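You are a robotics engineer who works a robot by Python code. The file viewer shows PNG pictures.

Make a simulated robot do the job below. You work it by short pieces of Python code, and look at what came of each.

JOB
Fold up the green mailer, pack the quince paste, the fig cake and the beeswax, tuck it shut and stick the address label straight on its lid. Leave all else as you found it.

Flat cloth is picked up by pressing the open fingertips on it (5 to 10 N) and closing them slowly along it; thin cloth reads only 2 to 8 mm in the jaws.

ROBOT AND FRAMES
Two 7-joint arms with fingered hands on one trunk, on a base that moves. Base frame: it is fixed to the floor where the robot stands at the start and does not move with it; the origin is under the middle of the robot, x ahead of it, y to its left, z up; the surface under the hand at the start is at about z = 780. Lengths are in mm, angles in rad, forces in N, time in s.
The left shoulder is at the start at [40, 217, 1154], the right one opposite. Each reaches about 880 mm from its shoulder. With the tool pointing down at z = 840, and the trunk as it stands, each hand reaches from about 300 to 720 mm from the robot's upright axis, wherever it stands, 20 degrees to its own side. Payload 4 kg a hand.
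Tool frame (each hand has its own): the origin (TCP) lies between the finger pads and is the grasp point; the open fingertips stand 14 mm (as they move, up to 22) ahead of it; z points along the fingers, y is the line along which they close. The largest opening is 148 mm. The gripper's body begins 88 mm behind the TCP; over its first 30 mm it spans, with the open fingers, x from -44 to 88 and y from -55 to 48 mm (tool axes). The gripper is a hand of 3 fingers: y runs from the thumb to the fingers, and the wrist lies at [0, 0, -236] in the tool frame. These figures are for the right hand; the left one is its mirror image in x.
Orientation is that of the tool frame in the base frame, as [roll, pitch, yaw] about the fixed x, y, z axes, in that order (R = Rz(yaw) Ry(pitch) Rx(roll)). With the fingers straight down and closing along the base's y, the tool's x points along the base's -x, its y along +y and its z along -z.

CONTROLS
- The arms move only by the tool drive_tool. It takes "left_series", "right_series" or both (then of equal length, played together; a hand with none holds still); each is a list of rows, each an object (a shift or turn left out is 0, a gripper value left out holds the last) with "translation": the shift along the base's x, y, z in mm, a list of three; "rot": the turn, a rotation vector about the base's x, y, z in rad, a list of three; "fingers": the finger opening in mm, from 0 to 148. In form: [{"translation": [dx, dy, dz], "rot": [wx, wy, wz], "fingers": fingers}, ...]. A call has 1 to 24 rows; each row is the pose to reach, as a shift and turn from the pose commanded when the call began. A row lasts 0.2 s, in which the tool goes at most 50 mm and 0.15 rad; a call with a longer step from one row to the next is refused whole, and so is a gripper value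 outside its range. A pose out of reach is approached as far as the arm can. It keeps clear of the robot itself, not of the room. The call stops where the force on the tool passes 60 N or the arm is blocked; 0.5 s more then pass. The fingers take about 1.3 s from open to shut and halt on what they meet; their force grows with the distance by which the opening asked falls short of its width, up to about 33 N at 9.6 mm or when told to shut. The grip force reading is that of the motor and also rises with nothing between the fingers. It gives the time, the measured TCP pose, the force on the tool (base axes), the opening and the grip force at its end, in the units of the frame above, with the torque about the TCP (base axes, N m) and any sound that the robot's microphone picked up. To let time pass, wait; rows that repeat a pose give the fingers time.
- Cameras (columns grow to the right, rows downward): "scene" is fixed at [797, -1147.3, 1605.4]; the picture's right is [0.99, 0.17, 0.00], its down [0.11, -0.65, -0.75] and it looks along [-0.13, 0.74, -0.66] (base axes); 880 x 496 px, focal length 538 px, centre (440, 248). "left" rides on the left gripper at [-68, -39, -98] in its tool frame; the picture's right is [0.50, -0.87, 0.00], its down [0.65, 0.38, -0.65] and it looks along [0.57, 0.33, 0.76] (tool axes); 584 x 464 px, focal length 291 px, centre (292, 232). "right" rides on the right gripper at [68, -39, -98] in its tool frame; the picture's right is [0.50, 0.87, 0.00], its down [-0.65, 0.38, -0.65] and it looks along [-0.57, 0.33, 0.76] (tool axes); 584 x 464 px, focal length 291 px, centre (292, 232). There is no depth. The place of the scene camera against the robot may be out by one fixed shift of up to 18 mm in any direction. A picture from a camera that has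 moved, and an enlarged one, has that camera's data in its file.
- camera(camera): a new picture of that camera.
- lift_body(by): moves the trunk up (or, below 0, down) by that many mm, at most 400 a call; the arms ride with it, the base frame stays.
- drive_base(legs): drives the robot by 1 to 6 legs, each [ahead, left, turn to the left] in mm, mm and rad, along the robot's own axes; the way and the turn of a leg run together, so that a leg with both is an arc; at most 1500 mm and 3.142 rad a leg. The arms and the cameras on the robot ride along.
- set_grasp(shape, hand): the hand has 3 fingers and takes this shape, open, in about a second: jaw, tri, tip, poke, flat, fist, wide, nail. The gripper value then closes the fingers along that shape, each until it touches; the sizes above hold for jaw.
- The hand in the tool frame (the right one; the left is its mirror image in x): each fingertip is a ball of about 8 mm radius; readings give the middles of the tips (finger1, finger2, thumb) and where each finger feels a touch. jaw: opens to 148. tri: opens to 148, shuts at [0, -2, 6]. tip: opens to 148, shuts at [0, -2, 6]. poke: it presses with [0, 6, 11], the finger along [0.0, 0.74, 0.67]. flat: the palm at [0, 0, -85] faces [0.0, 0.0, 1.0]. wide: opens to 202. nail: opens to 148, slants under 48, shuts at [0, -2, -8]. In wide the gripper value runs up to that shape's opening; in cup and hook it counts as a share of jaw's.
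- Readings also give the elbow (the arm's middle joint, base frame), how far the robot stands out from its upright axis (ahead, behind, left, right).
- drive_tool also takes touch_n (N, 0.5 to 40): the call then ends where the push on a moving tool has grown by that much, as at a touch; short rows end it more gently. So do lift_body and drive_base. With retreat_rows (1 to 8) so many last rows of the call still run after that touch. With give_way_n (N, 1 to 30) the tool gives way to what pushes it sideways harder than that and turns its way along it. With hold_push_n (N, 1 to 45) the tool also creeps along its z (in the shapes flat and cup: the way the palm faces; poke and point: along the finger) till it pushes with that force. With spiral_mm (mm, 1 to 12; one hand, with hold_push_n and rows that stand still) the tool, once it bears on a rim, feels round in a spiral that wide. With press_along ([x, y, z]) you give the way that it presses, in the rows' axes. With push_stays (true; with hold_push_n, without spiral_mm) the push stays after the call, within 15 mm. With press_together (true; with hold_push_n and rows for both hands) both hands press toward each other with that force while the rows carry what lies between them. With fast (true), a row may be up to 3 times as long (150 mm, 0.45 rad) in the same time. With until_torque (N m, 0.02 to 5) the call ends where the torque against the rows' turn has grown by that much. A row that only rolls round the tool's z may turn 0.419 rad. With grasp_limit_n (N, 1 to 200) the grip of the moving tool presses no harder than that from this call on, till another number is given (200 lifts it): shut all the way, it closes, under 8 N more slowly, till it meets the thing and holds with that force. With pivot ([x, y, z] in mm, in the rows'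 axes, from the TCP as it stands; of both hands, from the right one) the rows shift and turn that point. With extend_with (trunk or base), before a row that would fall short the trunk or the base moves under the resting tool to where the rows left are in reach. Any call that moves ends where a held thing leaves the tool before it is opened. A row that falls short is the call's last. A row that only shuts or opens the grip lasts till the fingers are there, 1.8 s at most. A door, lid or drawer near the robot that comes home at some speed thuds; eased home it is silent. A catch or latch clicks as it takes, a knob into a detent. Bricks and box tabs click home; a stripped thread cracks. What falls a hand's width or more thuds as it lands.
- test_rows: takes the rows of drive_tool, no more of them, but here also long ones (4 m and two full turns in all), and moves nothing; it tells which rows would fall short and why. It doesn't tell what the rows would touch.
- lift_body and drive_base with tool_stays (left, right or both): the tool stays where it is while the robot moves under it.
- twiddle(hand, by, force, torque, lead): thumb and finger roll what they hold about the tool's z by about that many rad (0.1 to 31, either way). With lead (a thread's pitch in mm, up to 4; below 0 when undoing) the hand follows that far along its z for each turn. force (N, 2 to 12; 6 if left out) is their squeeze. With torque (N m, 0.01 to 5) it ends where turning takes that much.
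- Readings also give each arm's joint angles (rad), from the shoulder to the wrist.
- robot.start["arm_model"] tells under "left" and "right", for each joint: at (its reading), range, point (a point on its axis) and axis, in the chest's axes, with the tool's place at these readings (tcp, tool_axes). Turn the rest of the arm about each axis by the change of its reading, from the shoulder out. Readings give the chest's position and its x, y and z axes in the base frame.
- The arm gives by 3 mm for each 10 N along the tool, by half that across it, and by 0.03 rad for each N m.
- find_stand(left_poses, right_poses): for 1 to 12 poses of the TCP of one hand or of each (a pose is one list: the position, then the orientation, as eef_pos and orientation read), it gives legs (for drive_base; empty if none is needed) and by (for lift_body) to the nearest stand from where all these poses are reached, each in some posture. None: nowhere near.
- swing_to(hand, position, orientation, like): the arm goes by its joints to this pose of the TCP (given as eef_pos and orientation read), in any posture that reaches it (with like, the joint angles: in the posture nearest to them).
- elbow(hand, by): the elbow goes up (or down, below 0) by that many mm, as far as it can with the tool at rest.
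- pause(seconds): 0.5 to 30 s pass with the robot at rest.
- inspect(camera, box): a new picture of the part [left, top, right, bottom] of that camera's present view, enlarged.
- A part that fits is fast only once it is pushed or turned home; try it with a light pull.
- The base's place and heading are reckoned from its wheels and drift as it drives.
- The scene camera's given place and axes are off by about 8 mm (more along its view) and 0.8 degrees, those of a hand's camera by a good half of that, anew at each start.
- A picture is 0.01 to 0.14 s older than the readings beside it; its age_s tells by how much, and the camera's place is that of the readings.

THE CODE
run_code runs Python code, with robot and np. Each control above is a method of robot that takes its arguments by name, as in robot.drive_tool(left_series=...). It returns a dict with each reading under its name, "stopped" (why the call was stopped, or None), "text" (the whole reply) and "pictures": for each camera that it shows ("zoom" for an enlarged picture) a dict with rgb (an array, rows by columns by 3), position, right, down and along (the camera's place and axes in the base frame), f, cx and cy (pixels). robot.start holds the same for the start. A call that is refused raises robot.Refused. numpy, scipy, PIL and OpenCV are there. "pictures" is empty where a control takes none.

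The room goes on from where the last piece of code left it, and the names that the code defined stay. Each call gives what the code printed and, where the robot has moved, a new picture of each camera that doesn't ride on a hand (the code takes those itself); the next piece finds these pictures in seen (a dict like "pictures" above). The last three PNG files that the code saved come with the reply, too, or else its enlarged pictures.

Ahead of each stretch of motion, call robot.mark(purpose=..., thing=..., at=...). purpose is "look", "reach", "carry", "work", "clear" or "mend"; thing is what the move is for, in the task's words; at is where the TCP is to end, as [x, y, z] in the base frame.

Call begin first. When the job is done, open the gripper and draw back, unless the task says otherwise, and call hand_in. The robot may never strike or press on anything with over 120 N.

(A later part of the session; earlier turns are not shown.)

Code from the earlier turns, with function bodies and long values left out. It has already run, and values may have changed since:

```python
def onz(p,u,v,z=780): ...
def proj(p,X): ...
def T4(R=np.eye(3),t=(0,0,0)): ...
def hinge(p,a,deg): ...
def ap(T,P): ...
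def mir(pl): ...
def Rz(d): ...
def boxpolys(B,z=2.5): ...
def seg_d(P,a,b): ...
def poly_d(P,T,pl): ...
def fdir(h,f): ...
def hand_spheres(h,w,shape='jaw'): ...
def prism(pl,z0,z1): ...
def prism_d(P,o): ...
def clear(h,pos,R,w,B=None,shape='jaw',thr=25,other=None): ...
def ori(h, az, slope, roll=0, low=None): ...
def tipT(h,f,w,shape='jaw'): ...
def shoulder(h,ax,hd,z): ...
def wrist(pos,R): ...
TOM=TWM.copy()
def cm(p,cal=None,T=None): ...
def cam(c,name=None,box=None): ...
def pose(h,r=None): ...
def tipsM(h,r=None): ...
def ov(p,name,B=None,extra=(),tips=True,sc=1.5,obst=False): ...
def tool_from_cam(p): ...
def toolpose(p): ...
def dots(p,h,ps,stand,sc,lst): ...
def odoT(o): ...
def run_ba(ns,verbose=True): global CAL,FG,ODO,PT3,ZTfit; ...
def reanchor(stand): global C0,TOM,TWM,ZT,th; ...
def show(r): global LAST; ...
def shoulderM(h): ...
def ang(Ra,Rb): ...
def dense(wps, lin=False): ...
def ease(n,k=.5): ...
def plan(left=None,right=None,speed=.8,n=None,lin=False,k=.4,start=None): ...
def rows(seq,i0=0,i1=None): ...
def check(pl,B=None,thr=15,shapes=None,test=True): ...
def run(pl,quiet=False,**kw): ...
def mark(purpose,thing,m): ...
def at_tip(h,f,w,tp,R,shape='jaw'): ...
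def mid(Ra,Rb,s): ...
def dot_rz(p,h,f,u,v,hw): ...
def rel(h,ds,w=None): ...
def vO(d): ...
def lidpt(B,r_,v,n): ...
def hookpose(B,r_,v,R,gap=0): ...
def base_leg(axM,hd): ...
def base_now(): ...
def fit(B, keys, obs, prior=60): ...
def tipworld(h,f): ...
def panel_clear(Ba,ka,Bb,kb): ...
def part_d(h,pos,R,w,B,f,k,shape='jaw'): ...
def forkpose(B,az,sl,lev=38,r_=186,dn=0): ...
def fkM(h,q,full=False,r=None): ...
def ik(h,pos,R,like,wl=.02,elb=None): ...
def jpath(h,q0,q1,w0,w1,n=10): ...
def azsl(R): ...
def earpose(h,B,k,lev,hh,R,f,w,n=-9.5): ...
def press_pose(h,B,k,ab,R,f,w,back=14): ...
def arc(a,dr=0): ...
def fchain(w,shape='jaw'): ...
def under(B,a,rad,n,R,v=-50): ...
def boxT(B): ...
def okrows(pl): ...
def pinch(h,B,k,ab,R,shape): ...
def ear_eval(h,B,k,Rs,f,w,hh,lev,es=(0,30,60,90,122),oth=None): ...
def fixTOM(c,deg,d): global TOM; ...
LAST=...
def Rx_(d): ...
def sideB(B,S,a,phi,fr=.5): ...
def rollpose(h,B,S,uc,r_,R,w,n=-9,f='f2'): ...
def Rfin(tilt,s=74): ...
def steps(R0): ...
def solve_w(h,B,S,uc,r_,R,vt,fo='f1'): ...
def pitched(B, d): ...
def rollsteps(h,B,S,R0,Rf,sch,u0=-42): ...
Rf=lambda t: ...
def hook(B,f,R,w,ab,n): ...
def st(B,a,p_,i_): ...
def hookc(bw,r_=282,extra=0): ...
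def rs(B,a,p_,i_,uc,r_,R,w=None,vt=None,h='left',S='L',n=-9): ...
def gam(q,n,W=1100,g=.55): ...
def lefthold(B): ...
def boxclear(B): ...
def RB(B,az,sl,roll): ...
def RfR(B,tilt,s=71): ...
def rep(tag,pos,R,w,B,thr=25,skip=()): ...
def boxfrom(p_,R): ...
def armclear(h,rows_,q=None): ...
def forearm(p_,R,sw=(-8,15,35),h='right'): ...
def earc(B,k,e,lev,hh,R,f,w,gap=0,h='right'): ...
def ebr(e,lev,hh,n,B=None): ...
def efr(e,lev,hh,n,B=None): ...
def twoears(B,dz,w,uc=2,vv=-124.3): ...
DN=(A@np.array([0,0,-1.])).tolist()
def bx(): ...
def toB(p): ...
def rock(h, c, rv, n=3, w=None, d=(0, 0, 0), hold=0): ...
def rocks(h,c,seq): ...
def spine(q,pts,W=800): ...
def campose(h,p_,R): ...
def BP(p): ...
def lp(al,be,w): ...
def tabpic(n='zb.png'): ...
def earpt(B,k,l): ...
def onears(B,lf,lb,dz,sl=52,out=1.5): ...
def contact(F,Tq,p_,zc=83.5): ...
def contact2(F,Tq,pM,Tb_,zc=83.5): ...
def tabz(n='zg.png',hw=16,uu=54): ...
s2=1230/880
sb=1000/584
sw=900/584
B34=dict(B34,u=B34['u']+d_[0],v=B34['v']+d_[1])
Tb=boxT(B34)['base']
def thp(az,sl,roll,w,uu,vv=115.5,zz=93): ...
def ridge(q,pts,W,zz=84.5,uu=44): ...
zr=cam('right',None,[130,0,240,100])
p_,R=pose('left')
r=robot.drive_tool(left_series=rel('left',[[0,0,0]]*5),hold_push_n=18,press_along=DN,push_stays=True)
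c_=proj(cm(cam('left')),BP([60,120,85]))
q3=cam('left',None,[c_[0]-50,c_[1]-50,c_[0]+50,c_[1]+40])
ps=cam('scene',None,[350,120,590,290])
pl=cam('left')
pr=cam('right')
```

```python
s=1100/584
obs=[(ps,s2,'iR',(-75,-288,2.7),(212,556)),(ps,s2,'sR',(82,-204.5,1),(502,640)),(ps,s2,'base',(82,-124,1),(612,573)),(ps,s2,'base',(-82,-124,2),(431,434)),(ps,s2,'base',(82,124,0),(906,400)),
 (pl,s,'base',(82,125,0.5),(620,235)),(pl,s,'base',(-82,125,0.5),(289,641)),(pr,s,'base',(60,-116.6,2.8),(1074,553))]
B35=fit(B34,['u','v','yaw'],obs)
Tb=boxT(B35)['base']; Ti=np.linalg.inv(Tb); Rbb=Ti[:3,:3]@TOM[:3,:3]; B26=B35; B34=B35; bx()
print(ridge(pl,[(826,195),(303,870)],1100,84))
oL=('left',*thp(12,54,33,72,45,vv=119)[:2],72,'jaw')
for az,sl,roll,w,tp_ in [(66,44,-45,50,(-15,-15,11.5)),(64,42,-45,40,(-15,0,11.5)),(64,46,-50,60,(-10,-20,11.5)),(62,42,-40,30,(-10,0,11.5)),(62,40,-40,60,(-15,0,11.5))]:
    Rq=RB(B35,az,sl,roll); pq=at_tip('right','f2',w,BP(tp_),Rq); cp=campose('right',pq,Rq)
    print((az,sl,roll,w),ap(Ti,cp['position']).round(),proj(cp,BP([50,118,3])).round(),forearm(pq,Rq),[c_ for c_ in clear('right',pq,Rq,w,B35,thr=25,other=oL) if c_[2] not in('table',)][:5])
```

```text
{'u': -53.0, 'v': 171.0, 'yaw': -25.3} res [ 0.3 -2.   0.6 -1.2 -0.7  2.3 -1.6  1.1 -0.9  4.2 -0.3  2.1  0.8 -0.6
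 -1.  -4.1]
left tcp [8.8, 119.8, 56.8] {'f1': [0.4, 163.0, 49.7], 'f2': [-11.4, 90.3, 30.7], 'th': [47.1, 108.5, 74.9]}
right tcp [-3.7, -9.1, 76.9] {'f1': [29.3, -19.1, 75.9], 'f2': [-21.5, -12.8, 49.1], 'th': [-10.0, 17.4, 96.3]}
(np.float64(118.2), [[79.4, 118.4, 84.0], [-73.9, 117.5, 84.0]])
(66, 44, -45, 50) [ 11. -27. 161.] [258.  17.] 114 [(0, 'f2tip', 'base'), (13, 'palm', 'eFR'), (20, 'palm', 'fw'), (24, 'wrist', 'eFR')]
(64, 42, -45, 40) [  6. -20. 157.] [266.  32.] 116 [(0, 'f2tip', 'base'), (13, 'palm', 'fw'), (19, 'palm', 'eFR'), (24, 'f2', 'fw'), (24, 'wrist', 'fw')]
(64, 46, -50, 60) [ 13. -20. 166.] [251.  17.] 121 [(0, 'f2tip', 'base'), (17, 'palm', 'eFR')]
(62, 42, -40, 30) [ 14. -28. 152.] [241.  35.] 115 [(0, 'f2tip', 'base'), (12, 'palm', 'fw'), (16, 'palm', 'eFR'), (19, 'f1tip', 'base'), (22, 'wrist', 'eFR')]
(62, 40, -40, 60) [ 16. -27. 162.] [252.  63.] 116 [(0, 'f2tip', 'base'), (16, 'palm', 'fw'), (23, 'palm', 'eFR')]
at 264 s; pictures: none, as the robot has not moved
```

```python
Rq=RB(B35,64,41,-45); pq=at_tip('right','f2',56,BP((-10,2,15)),Rq)
hv=thp(12,54,26,72,45,vv=120,zz=99); p_,R=pose('left'); pr_,Rr_=pose('right')
PL=plan(left=[(p_+Tb[:3,:3]@[0,-2,10],R,72),(p_+Tb[:3,:3]@[0,-1,24],R,72),hv],right=[((pr_+pq)/2,mid(Rr_,Rq,.6),54),(pq,Rq,56)],n=5)
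check(PL,B35,thr=10)
mark('reach','green mailer: floor with the right hand, ridge with the left thumb',pq)
r=run(PL,quiet=True)
r=robot.drive_tool(right_series=rel('right',[[0,0,0]]*3),hold_push_n=9,press_along=DN,push_stays=True); show(r); bx()
pl=cam('left'); c_=proj(cm(pl),BP([55,118,86])); q3=cam('left',None,[c_[0]-80,c_[1]-75,c_[0]+80,c_[1]+55]); gam(q3,'b.png',1000,.5)
pr=cam('right'); ov(pr,'ro.png',B35,sc=1.8)
```

```text
rows 5
left reach max 556 [((-3, 0), ('thtip', 'iL')), ((0, 5), ('f2tip', 'iL')), ((1, 0), ('th', 'pL')), ((1, 1), ('thtip', 'pL')), ((2, 0), ('thtip', 'eBL')), ((5, 0), ('thtip', 'sL')), ((9, 5), ('f2tip', 'eFL'))]
right reach max 591 [((3, 5), ('f2tip', 'base')), ((6, 5), ('f2tip', 'table'))]
every row is in reach
t 267.7 stopped: None
  left [  7.5 287.1  80.6] F [-0.  -0.3 -0.2] w 71.8 g 0.1 q [1.83, 0.65, -2.12, 1.3, -1.85, 0.83, -0.04] elb [-360.  460.  350.]
  right [-44.  178.7  39.2] F [ 0.  -0.8  7.6] w 54.8 g 0.0 q [1.68, -0.08, -2.15, 1.07, -1.85, 0.39, -0.16] elb [-362. -121.  308.]
   ['left_mean force: [0.12, 0.03, 0.11]', 'right_mean force: [-0.58, -0.31, 3.65]', 'right_still pressing with: 9', 'right_touch: [-, [-45.8, 26.6, -4.2], -]', "right joints allow a turn about the tool's z of: [4.014, -2.967]"]
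left tcp [5.1, 130.9, 80.6] {'f1': [-2.8, 174.1, 73.1], 'f2': [-15.3, 101.3, 54.7], 'th': [44.1, 119.0, 99.0]}
right tcp [4.9, 10.8, 39.2] {'f1': [40.6, 5.5, 42.4], 'f2': [-10.4, -0.3, 13.1], 'th': [-9.0, 41.1, 54.5]}
at 268 s; pictures: scene, b.png, ro.png
```

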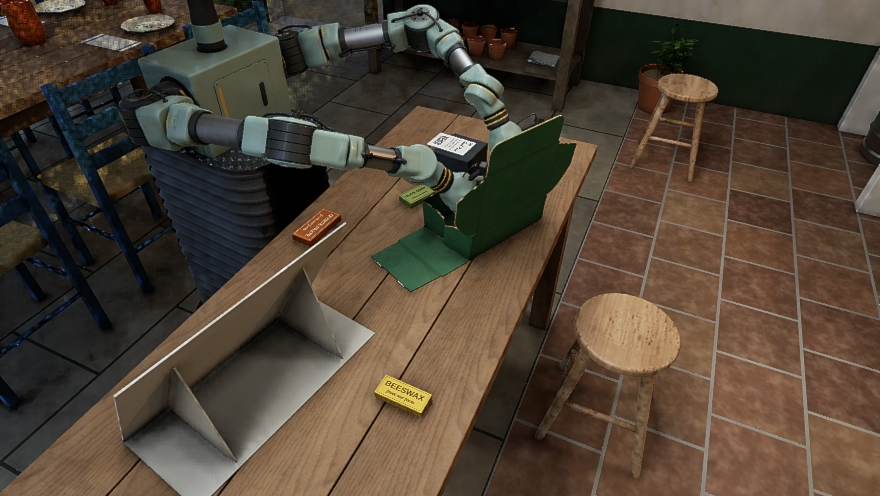

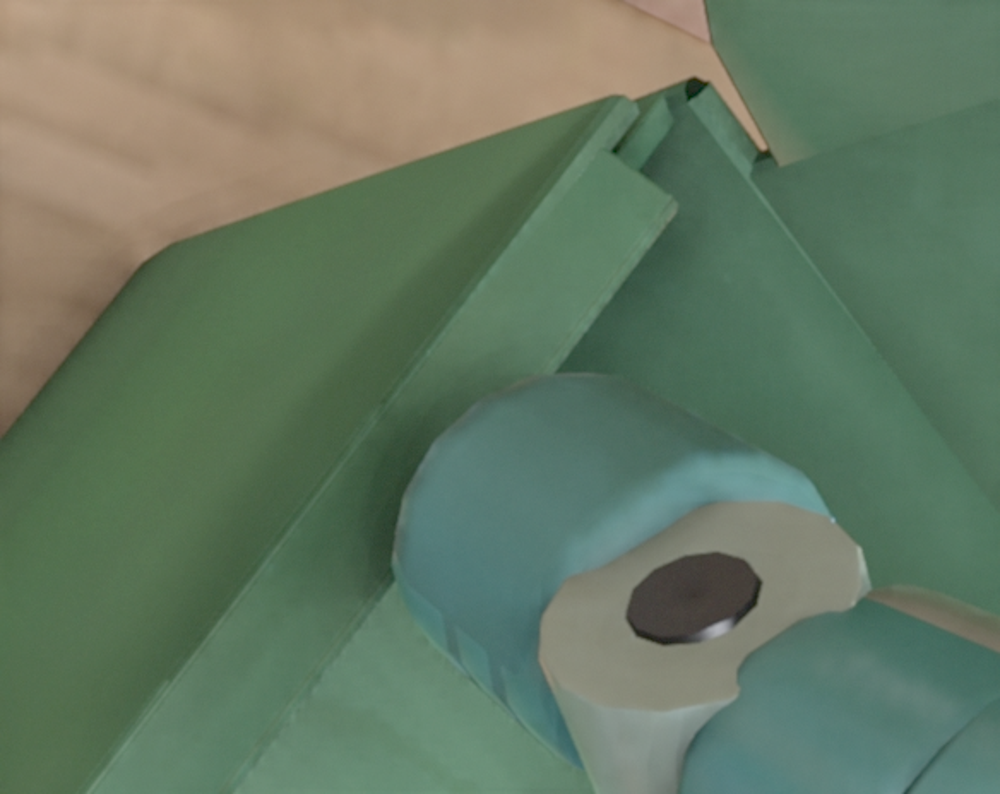

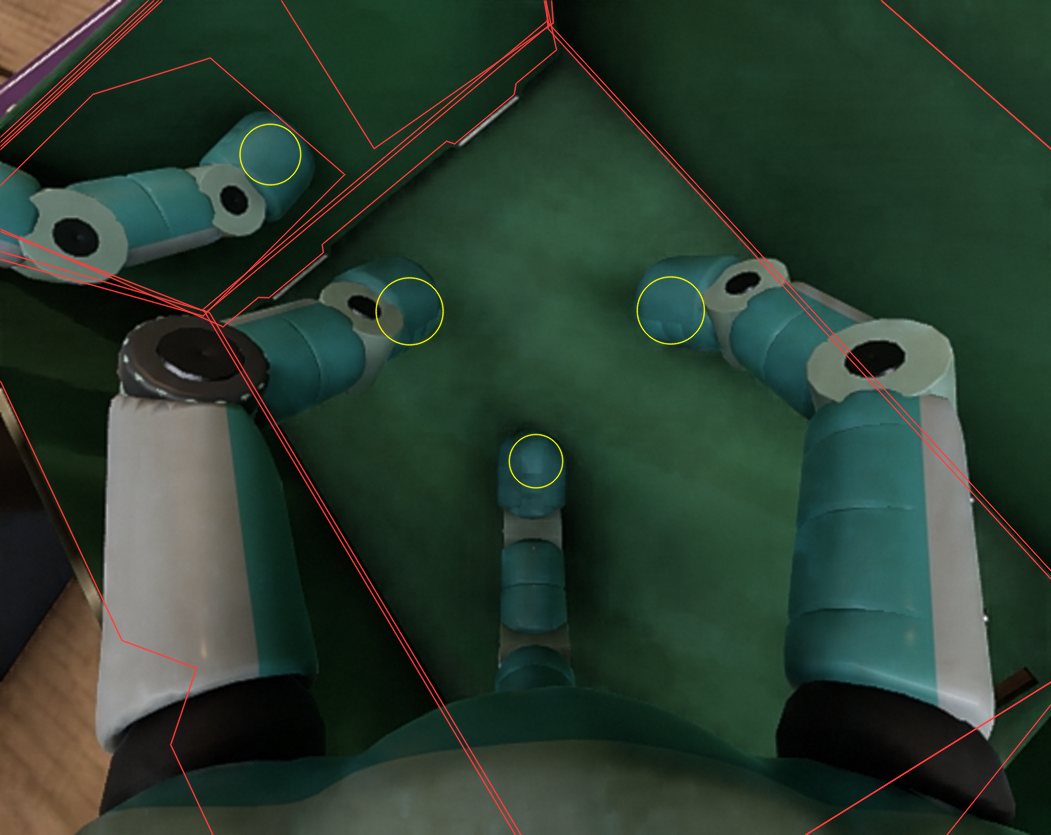

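```python
rv_=ridge(q3,[(671,202),(232,786)],1000,84.5); print(rv_)
th=ap(Ti,tipsM('left')['th']); dv=rv_[0]-0.6+1.0-th[1]; print(dv)
mark('work','green mailer: press the left tabs into their slots',pose('left')[0]-[0,0,12])
r=robot.drive_tool(left_series=rel('left',[Tb[:3,:3]@np.array(d) for d in ([0,dv,-2.5],[0,dv,-5],[0,dv,-7],[0,dv,-9],[0,dv,-11],[0,dv,-13])]),touch_n=6); show(r); bx()
print(contact(LAST['left_wrist_force'],LAST['left_ft_torque'],pose('left')[0]))
c_=proj(cm(cam('left')),BP([55,118,86])); q3=cam('left',None,[c_[0]-80,c_[1]-75,c_[0]+80,c_[1]+55]); gam(q3,'b.png',1000,.5)
```

```text
(np.float64(118.7), [[79.2, 119.0, 84.5], [23.9, 118.5, 84.5]])
0.12647113562870516
t 269.5 stopped: None
  left [  8.2 287.3  71.3] F [-1.   0.2  5.8] w 73.0 g 0.0 q [1.81, 0.65, -2.11, 1.3, -1.87, 0.81, -0.01] elb [-360.  460.  344.]
  right [-43.4 180.   41.4] F [3.7 2.  9.4] w 55.3 g 0.0 q [1.68, -0.09, -2.14, 1.06, -1.84, 0.39, -0.17] elb [-362. -118.  306.]
   ['left_touch: [-, -, [0.9, -41.8, 9.6]]', 'right_still pressing with: 9', 'right_touch: [-, [-47.0, 28.7, -4.3], -]', "left joints allow a turn about the tool's z of: [2.967, -3.665]"]
left tcp [5.7, 131.3, 71.3] {'f1': [-2.1, 174.6, 63.7], 'f2': [-14.5, 101.8, 45.2], 'th': [44.7, 119.2, 91.2]}
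right tcp [4.9, 12.3, 41.4] {'f1': [40.7, 6.8, 44.6], 'f2': [-11.1, 1.5, 12.5], 'th': [-8.8, 42.6, 56.8]}
(array([ 50.2, 118.6,  83.5]), array([-1. , -0.2,  5.8]), 'tz pred', -22, 30)
at 269 s; pictures: scene, b.png
```

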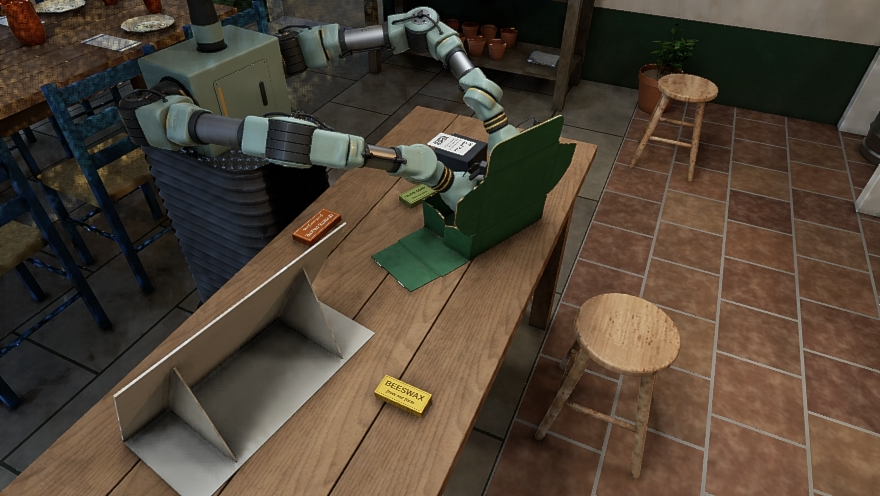

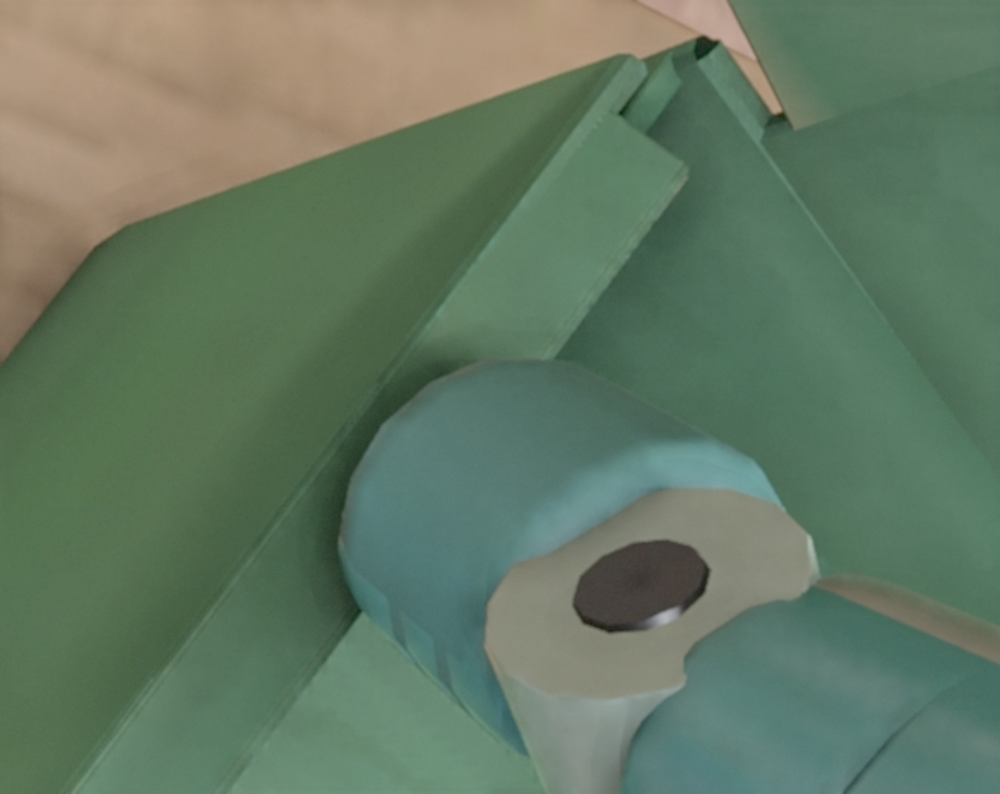

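```python
p_,R=pose('left'); c=tipsM('left')['th']; zb3=Ti[:3,:3]@R[:,2]
f2b=Ti[:3,:3]@(tipsM('left')['f2']-c); sg=np.sign(np.cross(zb3,f2b)[1]); print(np.cross(zb3,f2b)*sg*np.radians(6))
seq=[(zb3*sg*6*s_,[0,0,0],None) for s_ in (.25,.55,.85,1,1,1)]
r=robot.drive_tool(left_series=rocks('left',c,seq),hold_push_n=18,press_along=DN,push_stays=True); show(r); bx()
print(contact(LAST['left_wrist_force'],LAST['left_ft_torque'],pose('left')[0]))
zg=tabz(hw=24); c_=proj(cm(cam('left')),BP([55,118,86])); q3=cam('left',None,[c_[0]-80,c_[1]-75,c_[0]+80,c_[1]+55]); gam(q3,'b.png',1000,.5)
print([l for l in r['text'].split('\n') if 'sound' in l or 'click' in l or 'heard' in l])
```

```text
[-2.   7.8 -0.3]
t 271.3 stopped: None
  left [ 10.2 286.1  65.8] F [-5.2 -3.5 11.2] w 70.7 g 3.7 q [1.8, 0.65, -2.11, 1.29, -1.86, 0.77, -0.11] elb [-362.  460.  339.]
  right [-44.1 177.8  41.3] F [ 2.9  1.8 10. ] w 55.8 g 0.1 q [1.68, -0.09, -2.14, 1.06, -1.84, 0.39, -0.17] elb [-362. -118.  306.]
   ['left_mean force: [-5.65, -1.48, 12.56]', 'left_still pressing with: 18', 'left_touch: [-, [31.1, 22.2, 6.6], [-4.6, -47.8, 11.6]]', 'right_mean force: [3.32, 0.81, 9.24]', 'right_still pressing with: 9', 'right_touch: [-, [-48.5, 29.7, -5.0], -]', "left joints allow a turn about the tool's z of: [2.793, -3.316]"]
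left tcp [8.1, 131.1, 65.8] {'f1': [4.7, 167.4, 61.4], 'f2': [-12.6, 106.0, 39.1], 'th': [47.5, 114.0, 85.0]}
right tcp [5.2, 10.0, 41.3] {'f1': [40.9, 4.6, 44.6], 'f2': [-10.5, -2.5, 10.6], 'th': [-8.6, 40.3, 56.7]}
(array([ 51. , 104.9,  83.5]), array([-3.2, -5.4, 11.2]), 'tz pred', -313, -90)
[]
at 271 s; pictures: scene, zg.png, b.png
```

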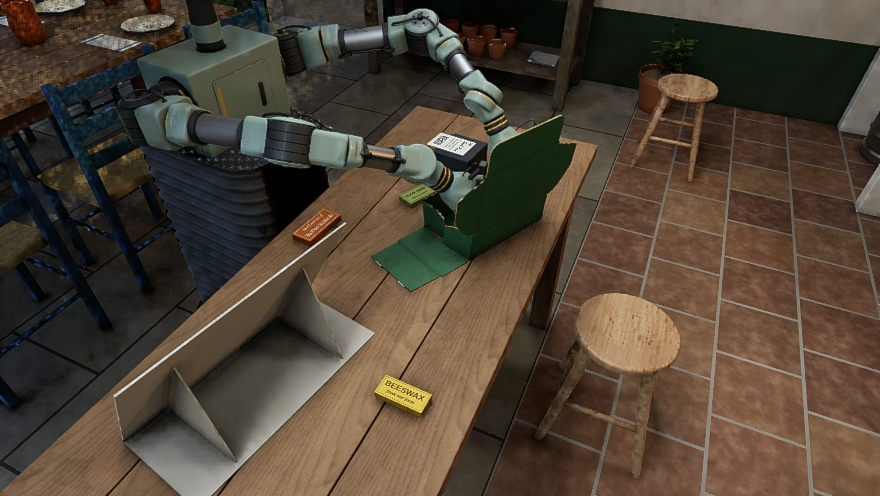

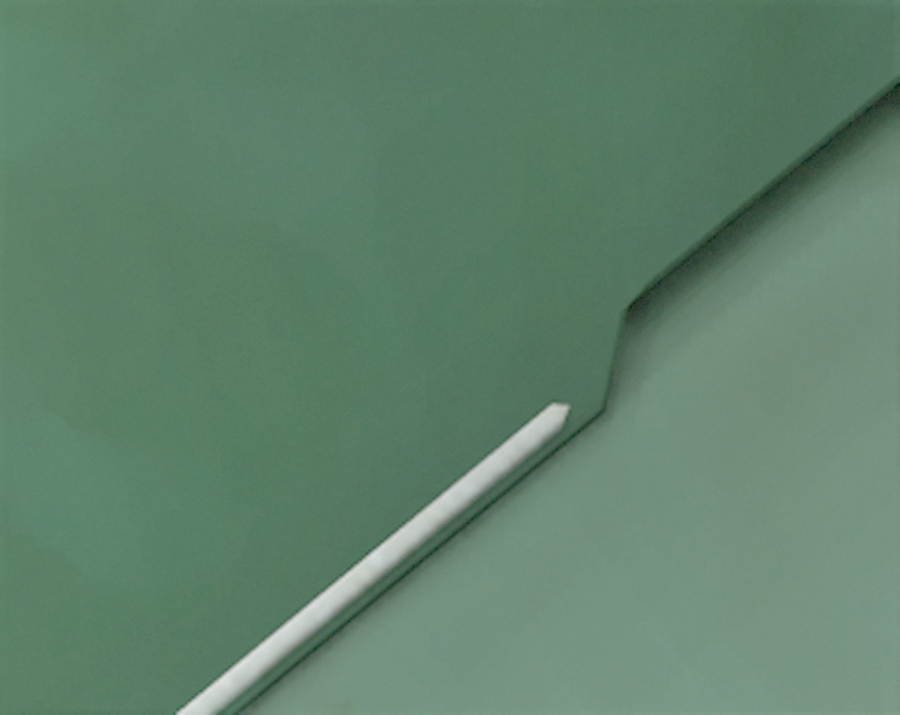

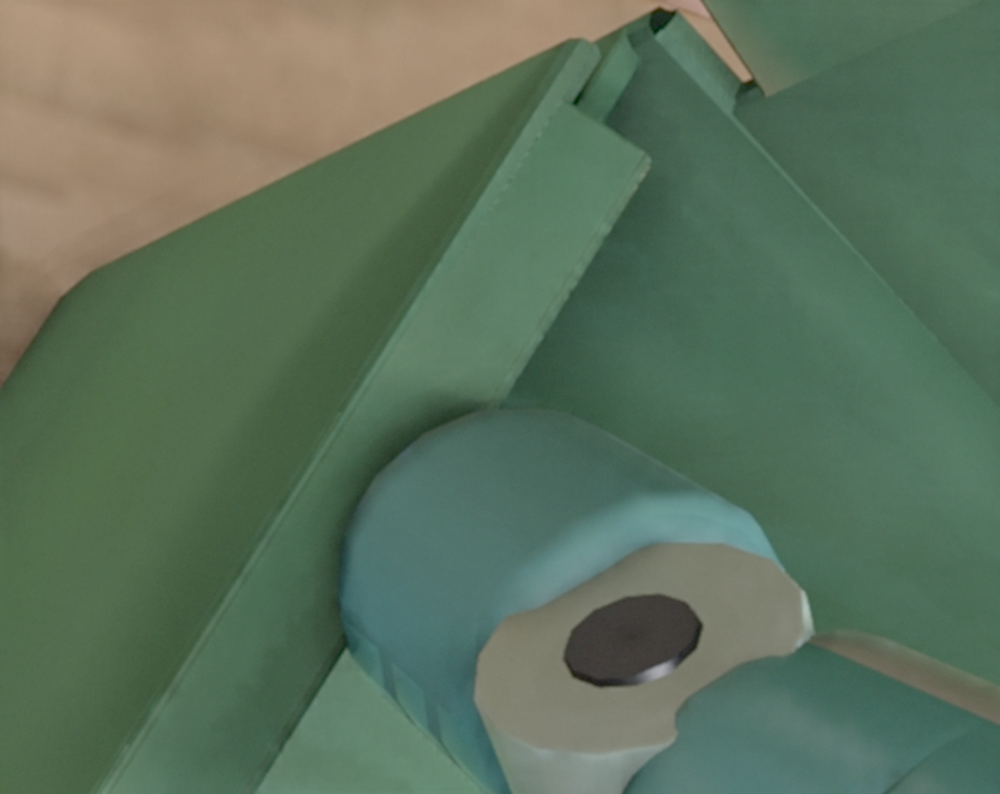

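```python
print(LAST['left_fingertips'],LAST['left_ft_torque'],LAST['left_wrist_force'])
spine(q3,[(566,103),(645,155)],W=1000); qb=toB(q3); print('base corner',onz(qb,92/sb,272/sb,0.5).round(1),ridge(q3,[(645,155),(250,790)],1000,83.5))
pl=cam('left'); ov(pl,'lo.png',B35,sc=1.8); pr=cam('right'); ov(pr,'ro.png',B35,sc=1.8)
qb=toB(zg); print('tab',onz(qb,604/sw,410/sw,2.8).round(1))
```

```text
[[-31.1, 18.6, 5.6], [36.4, 20.1, 6.0], [0.1, -46.7, 6.4]] [-0.5, -0.28, -0.09] [-5.9, -2.0, 11.2]
spine [[78.0, 125.8, 82.3], [78.0, 120.0, 84.2]] tilt 17.6
base corner [ 86.4 125.    0.5] (np.float64(119.4), [[78.5, 119.6, 83.5], [28.9, 119.3, 83.5]])
tab [ 56.8 111.9   2.8]
at 271 s; pictures: lo.png, ro.png
```

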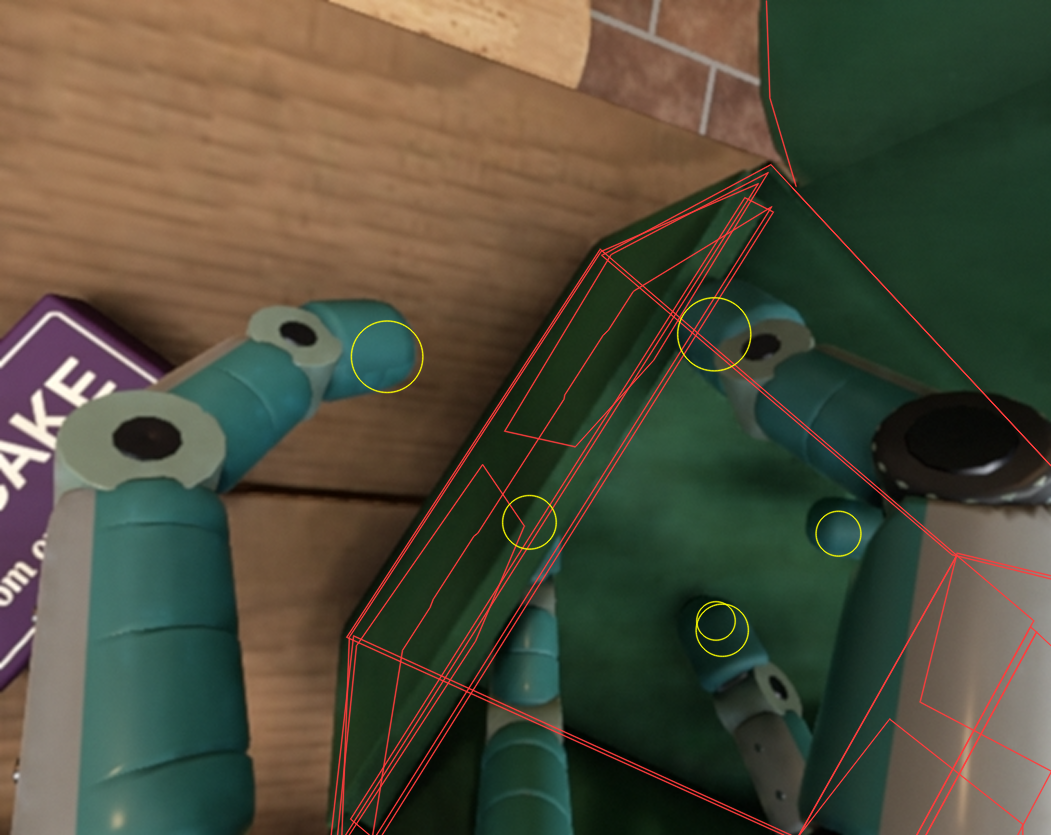

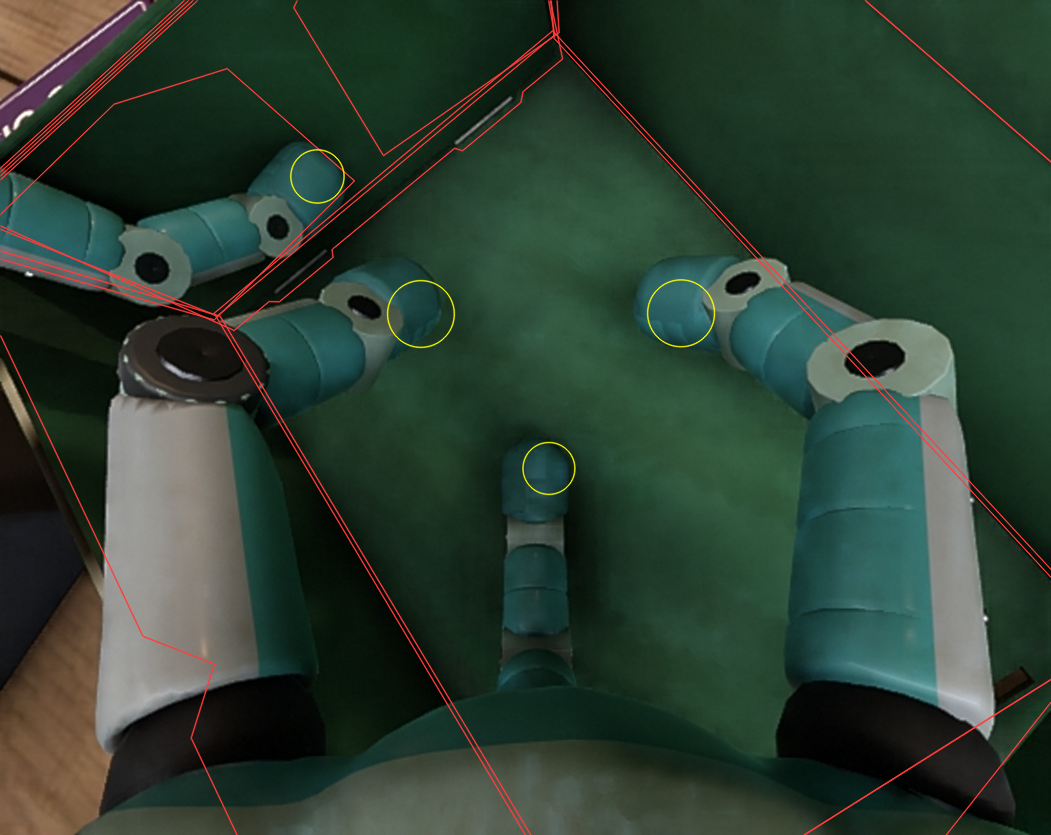

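```python
c=tipsM('left')['th']
seq=[(zb3*sg*1.5*s_,[0,3.5*s_,0],None) for s_ in (.3,.65,1,1,1)]
r=robot.drive_tool(left_series=rocks('left',c,seq),hold_push_n=14,press_along=DN,push_stays=True); show(r); bx()
print(LAST['left_fingertips'])
zg=tabz(hw=24); c_=proj(cm(cam('left')),BP([55,118,86])); q3=cam('left',None,[c_[0]-80,c_[1]-75,c_[0]+80,c_[1]+55]); gam(q3,'b.png',1000,.5)
print([l for l in r['text'].split('\n') if 'sound' in l or 'click' in l or 'heard' in l])
```

```text
t 272.9 stopped: None
  left [ 12.  290.   66.2] F [-8.5 -7.1 14.2] w 74.1 g 4.8 q [1.79, 0.65, -2.11, 1.28, -1.85, 0.76, -0.15] elb [-359.  462.  333.]
  right [-44.3 177.8  41.7] F [2.8 2.  9.2] w 55.6 g 0.0 q [1.68, -0.09, -2.14, 1.06, -1.84, 0.39, -0.17] elb [-361. -120.  307.]
   ['left_mean force: [-9.14, -3.63, 13.79]', 'left_still pressing with: 14', 'left_touch: [-, [33.6, 21.4, 7.1], [-2.7, -48.7, 9.7]]', 'right_mean force: [3.22, 1.11, 9.33]', 'right_still pressing with: 9', 'right_touch: [-, [-33.4, 26.1, 10.8], -]', "left joints allow a turn about the tool's z of: [2.793, -3.84]"]
left tcp [8.0, 135.4, 66.2] {'f1': [6.1, 174.5, 63.0], 'f2': [-13.9, 108.4, 39.6], 'th': [46.4, 117.5, 87.1]}
right tcp [4.9, 9.9, 41.7] {'f1': [40.7, 4.5, 45.1], 'f2': [-10.6, -2.5, 11.0], 'th': [-8.9, 40.2, 57.1]}
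[[-34.0, 18.9, 5.7], [39.0, 19.2, 5.0], [-0.8, -47.1, 4.5]]
[]
at 273 s; pictures: scene, zg.png, b.png
```

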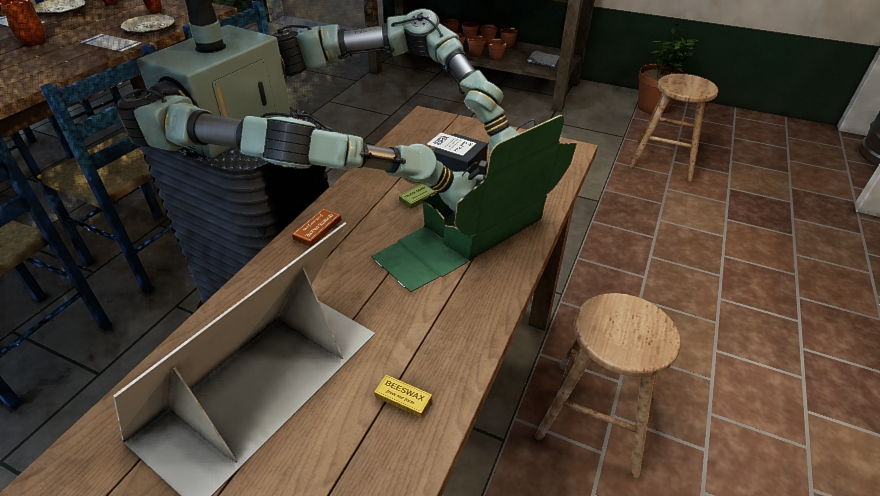

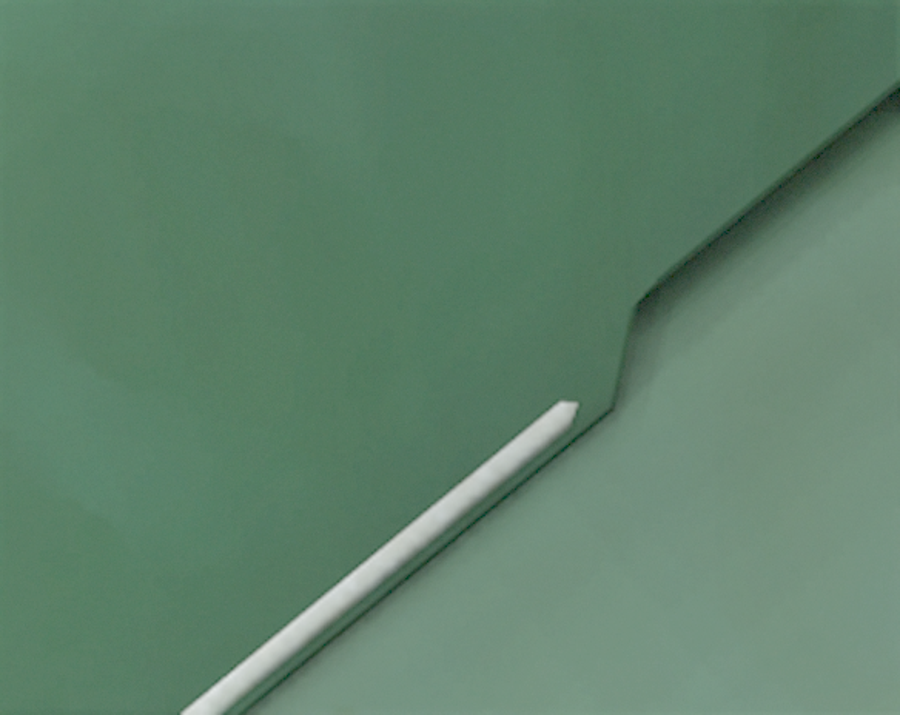

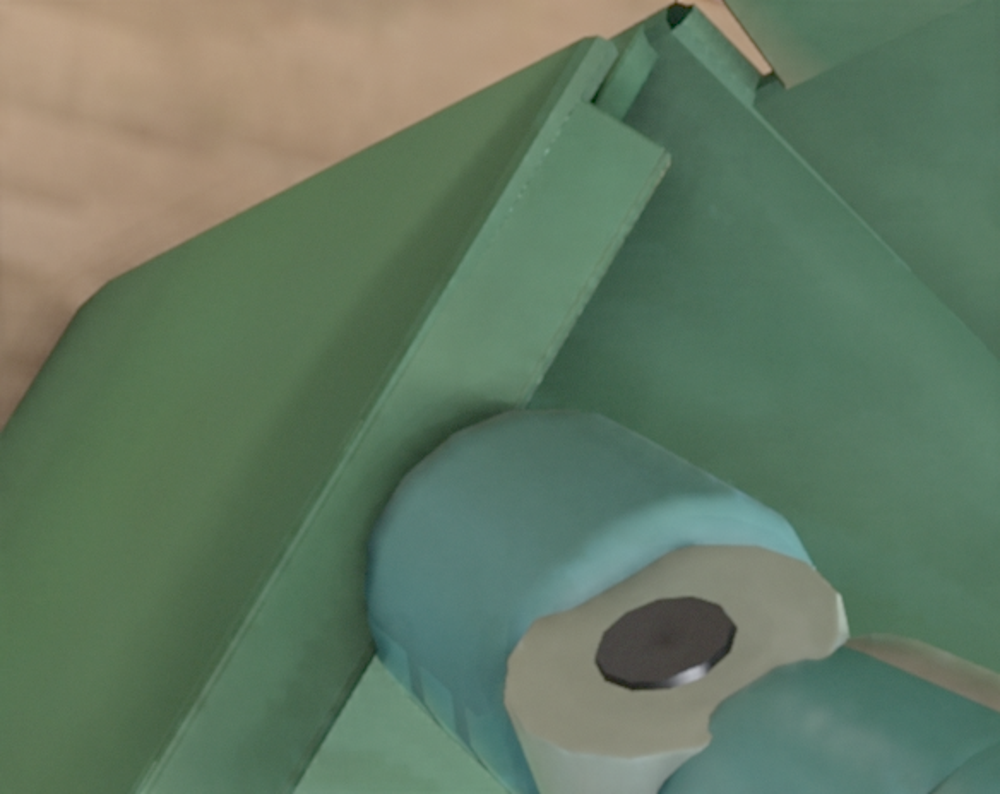

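```python
c=tipsM('left')['th']
seq=[(zb3*sg*2.5*s_,[0,0,0],None) for s_ in (.2,.4,.7,1,1,1)]
r=robot.drive_tool(left_series=rocks('left',c,seq),hold_push_n=5,press_along=DN,push_stays=True); show(r); bx()
print(LAST['left_fingertips'])
zg=tabz(hw=24); c_=proj(cm(cam('left')),BP([55,118,86])); q3=cam('left',None,[c_[0]-80,c_[1]-75,c_[0]+80,c_[1]+55]); gam(q3,'b.png',1000,.5)
print([l for l in r['text'].split('\n') if 'sound' in l or 'click' in l or 'heard' in l])
```

```text
t 274.7 stopped: None
  left [ 13.8 290.3  68.2] F [-5.  -6.8  4.6] w 72.3 g 2.2 q [1.8, 0.64, -2.11, 1.26, -1.82, 0.79, -0.23] elb [-356.  457.  336.]
  right [-43.9 180.4  42.6] F [1.7 2.3 8.8] w 56.0 g 0.0 q [1.68, -0.09, -2.14, 1.06, -1.85, 0.39, -0.17] elb [-364. -121.  308.]
   ['left_mean force: [-5.87, -6.31, 5.42]', 'left_still pressing with: 5', 'left_touch: [-, [35.9, 20.5, 6.9], [-2.4, -45.8, 10.0]]', 'right_mean force: [2.47, 1.87, 9.2]', 'right_still pressing with: 9', 'right_touch: [-, [-35.0, 25.1, 10.4], -]', "left joints allow a turn about the tool's z of: [2.793, -3.84]"]
left tcp [9.5, 136.4, 68.2] {'f1': [8.8, 174.2, 66.1], 'f2': [-12.6, 109.2, 40.4], 'th': [48.0, 116.1, 86.2]}
right tcp [4.3, 12.4, 42.6] {'f1': [40.0, 6.9, 45.9], 'f2': [-12.6, 0.1, 11.8], 'th': [-9.5, 42.6, 58.1]}
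[[-32.7, 18.2, 5.6], [40.4, 18.1, 6.3], [0.3, -46.8, 5.8]]
[]
at 275 s; pictures: scene, zg.png, b.png
```

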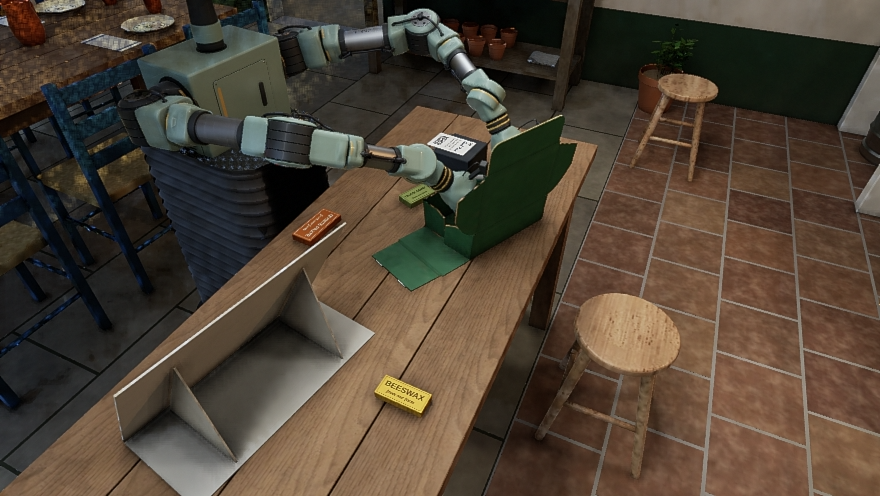

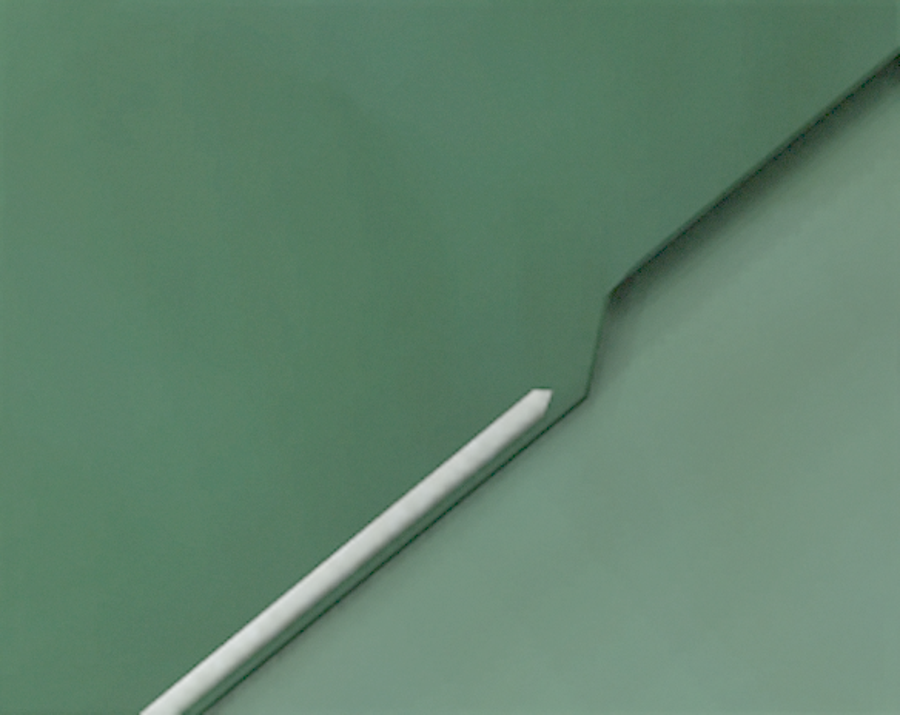

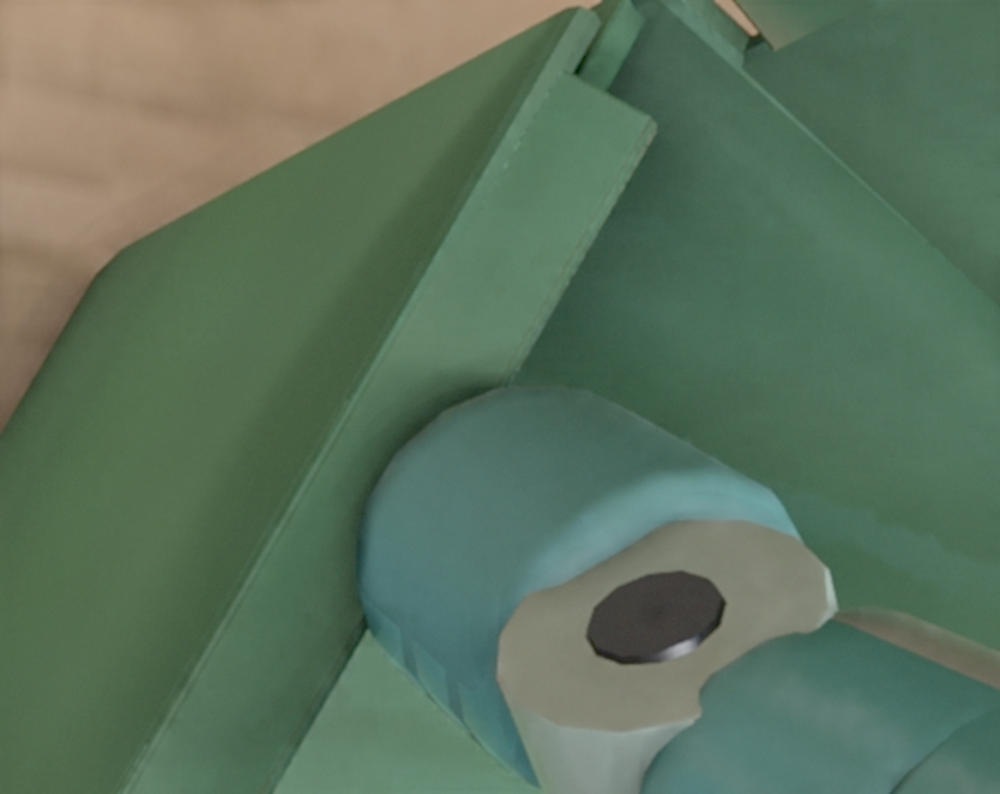

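```python
r=robot.drive_tool(right_series=rel('right',[[0,0,0]]*5),hold_push_n=24,press_along=DN,push_stays=True); show(r); bx()
c=tipsM('left')['th']
seq=[(zb3*sg*3*s_,[0,5*s_,0],None) for s_ in (.2,.45,.75,1,1,1)]
r=robot.drive_tool(left_series=rocks('left',c,seq),hold_push_n=6,press_along=DN,push_stays=True); show(r); bx()
print(LAST['left_fingertips'])
zg=tabz(hw=24); c_=proj(cm(cam('left')),BP([55,121,86])); q3=cam('left',None,[c_[0]-80,c_[1]-75,c_[0]+80,c_[1]+55]); gam(q3,'b.png',1000,.5)
print([l for l in r['text'].split('\n') if 'sound' in l or 'click' in l or 'heard' in l])
```

```text
t 276.3 stopped: None
  left [ 13.4 289.8  67.5] F [-3.3 -6.1  5.3] w 70.9 g 2.0 q [1.8, 0.64, -2.11, 1.25, -1.82, 0.79, -0.24] elb [-359.  455.  338.]
  right [-46.1 179.9  39.1] F [ 1.   0.1 23.5] w 55.1 g 0.1 q [1.67, -0.09, -2.14, 1.05, -1.82, 0.4, -0.2] elb [-364. -119.  302.]
   ['left_mean force: [-4.79, -5.97, 4.81]', 'left_still pressing with: 5', 'left_touch: [-, [34.1, 21.4, 7.0], [-3.4, -46.8, 11.3]]', 'right_mean force: [0.7, 1.16, 18.88]', 'right_still pressing with: 24', 'right_touch: [-, [-45.3, 26.5, -4.7], -]', "right joints allow a turn about the tool's z of: [4.014, -2.967]"]
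left tcp [9.3, 135.8, 67.5] {'f1': [8.5, 172.8, 65.7], 'f2': [-12.7, 109.1, 40.3], 'th': [48.0, 115.5, 85.4]}
right tcp [2.4, 11.1, 39.1] {'f1': [38.2, 5.7, 42.2], 'f2': [-13.3, 0.6, 13.0], 'th': [-11.3, 41.4, 54.5]}
t 278.1 stopped: None
  left [ 15.3 291.9  67.8] F [ -6.2 -12.7   6.7] w 72.5 g 5.0 q [1.79, 0.64, -2.1, 1.23, -1.79, 0.78, -0.33] elb [-361.  457.  335.]
  right [-45.3 178.8  40.7] F [ 0.3  2.8 24.9] w 55.1 g 0.1 q [1.67, -0.09, -2.14, 1.05, -1.82, 0.39, -0.19] elb [-361. -117.  303.]
   ['left_mean force: [-10.6, -9.49, 6.49]', 'left_still pressing with: 6', 'left_touch: [-, [39.7, 19.2, 7.4], [-3.2, -46.3, 8.6]]', 'right_mean force: [2.11, 2.26, 23.54]', 'right_still pressing with: 24', 'right_touch: [-, [-31.9, 24.1, 10.3], -]', "left joints allow a turn about the tool's z of: [2.618, -3.491]"]
left tcp [10.1, 138.5, 67.8] {'f1': [10.3, 174.1, 66.5], 'f2': [-12.3, 109.8, 39.8], 'th': [47.8, 116.0, 85.0]}
right tcp [3.6, 10.4, 40.7] {'f1': [39.4, 5.0, 43.9], 'f2': [-11.9, 0.2, 12.3], 'th': [-10.1, 40.6, 56.2]}
[[-30.3, 17.9, 5.0], [42.8, 15.5, 6.1], [0.3, -46.8, 5.8]]
[]
at 278 s; pictures: scene, zg.png, b.png
```

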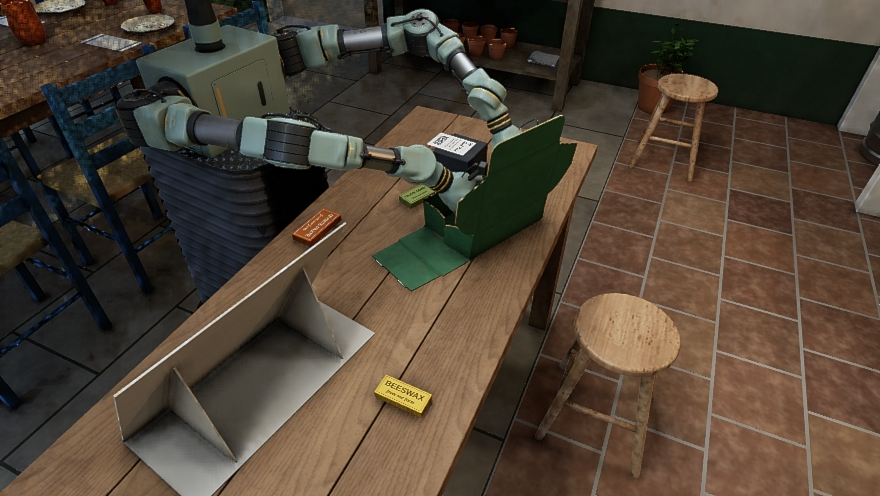

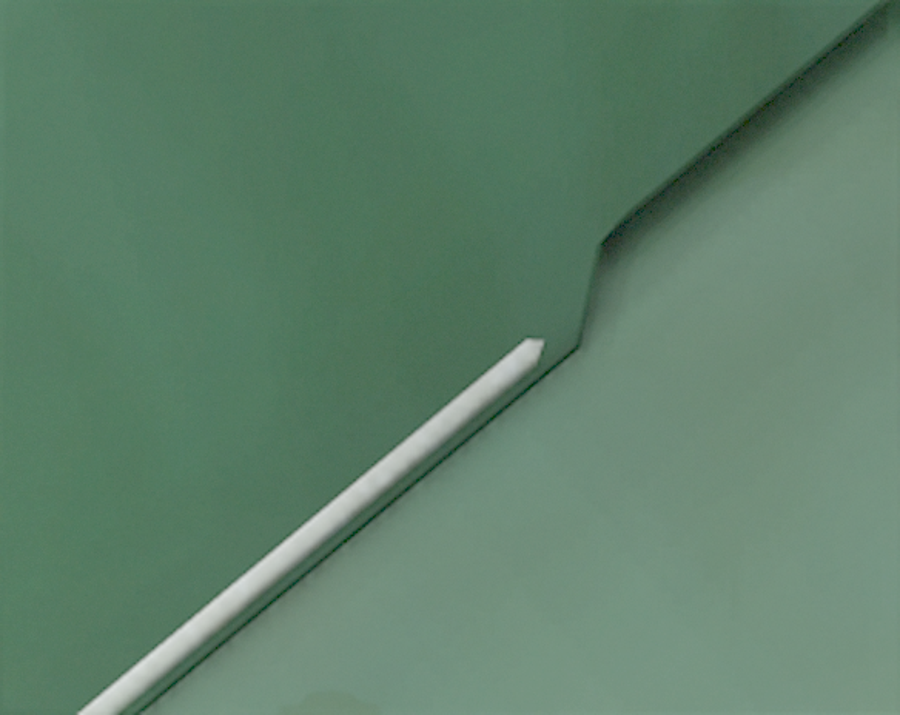

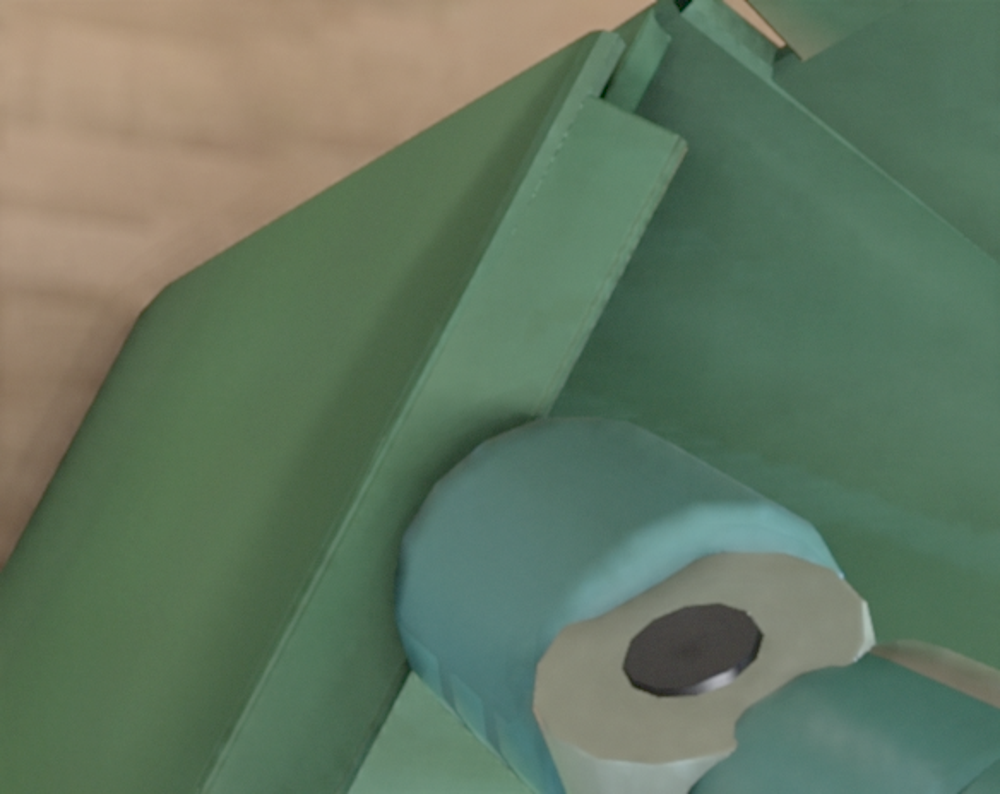

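```python
qb=toB(zg); print('tab',onz(qb,579/sw,346/sw,2.8).round(1))
pr=cam('right'); zc=cam('right',None,[290,0,340,40]); gam(zc,'zc.png',800,.38)
print(proj(cm(pr),BP([80.6,119.6,2.8])))
```

```text
tab [ 57.7 114.6   2.8]
[308.   15.9]
at 278 s; pictures: zc.png
```

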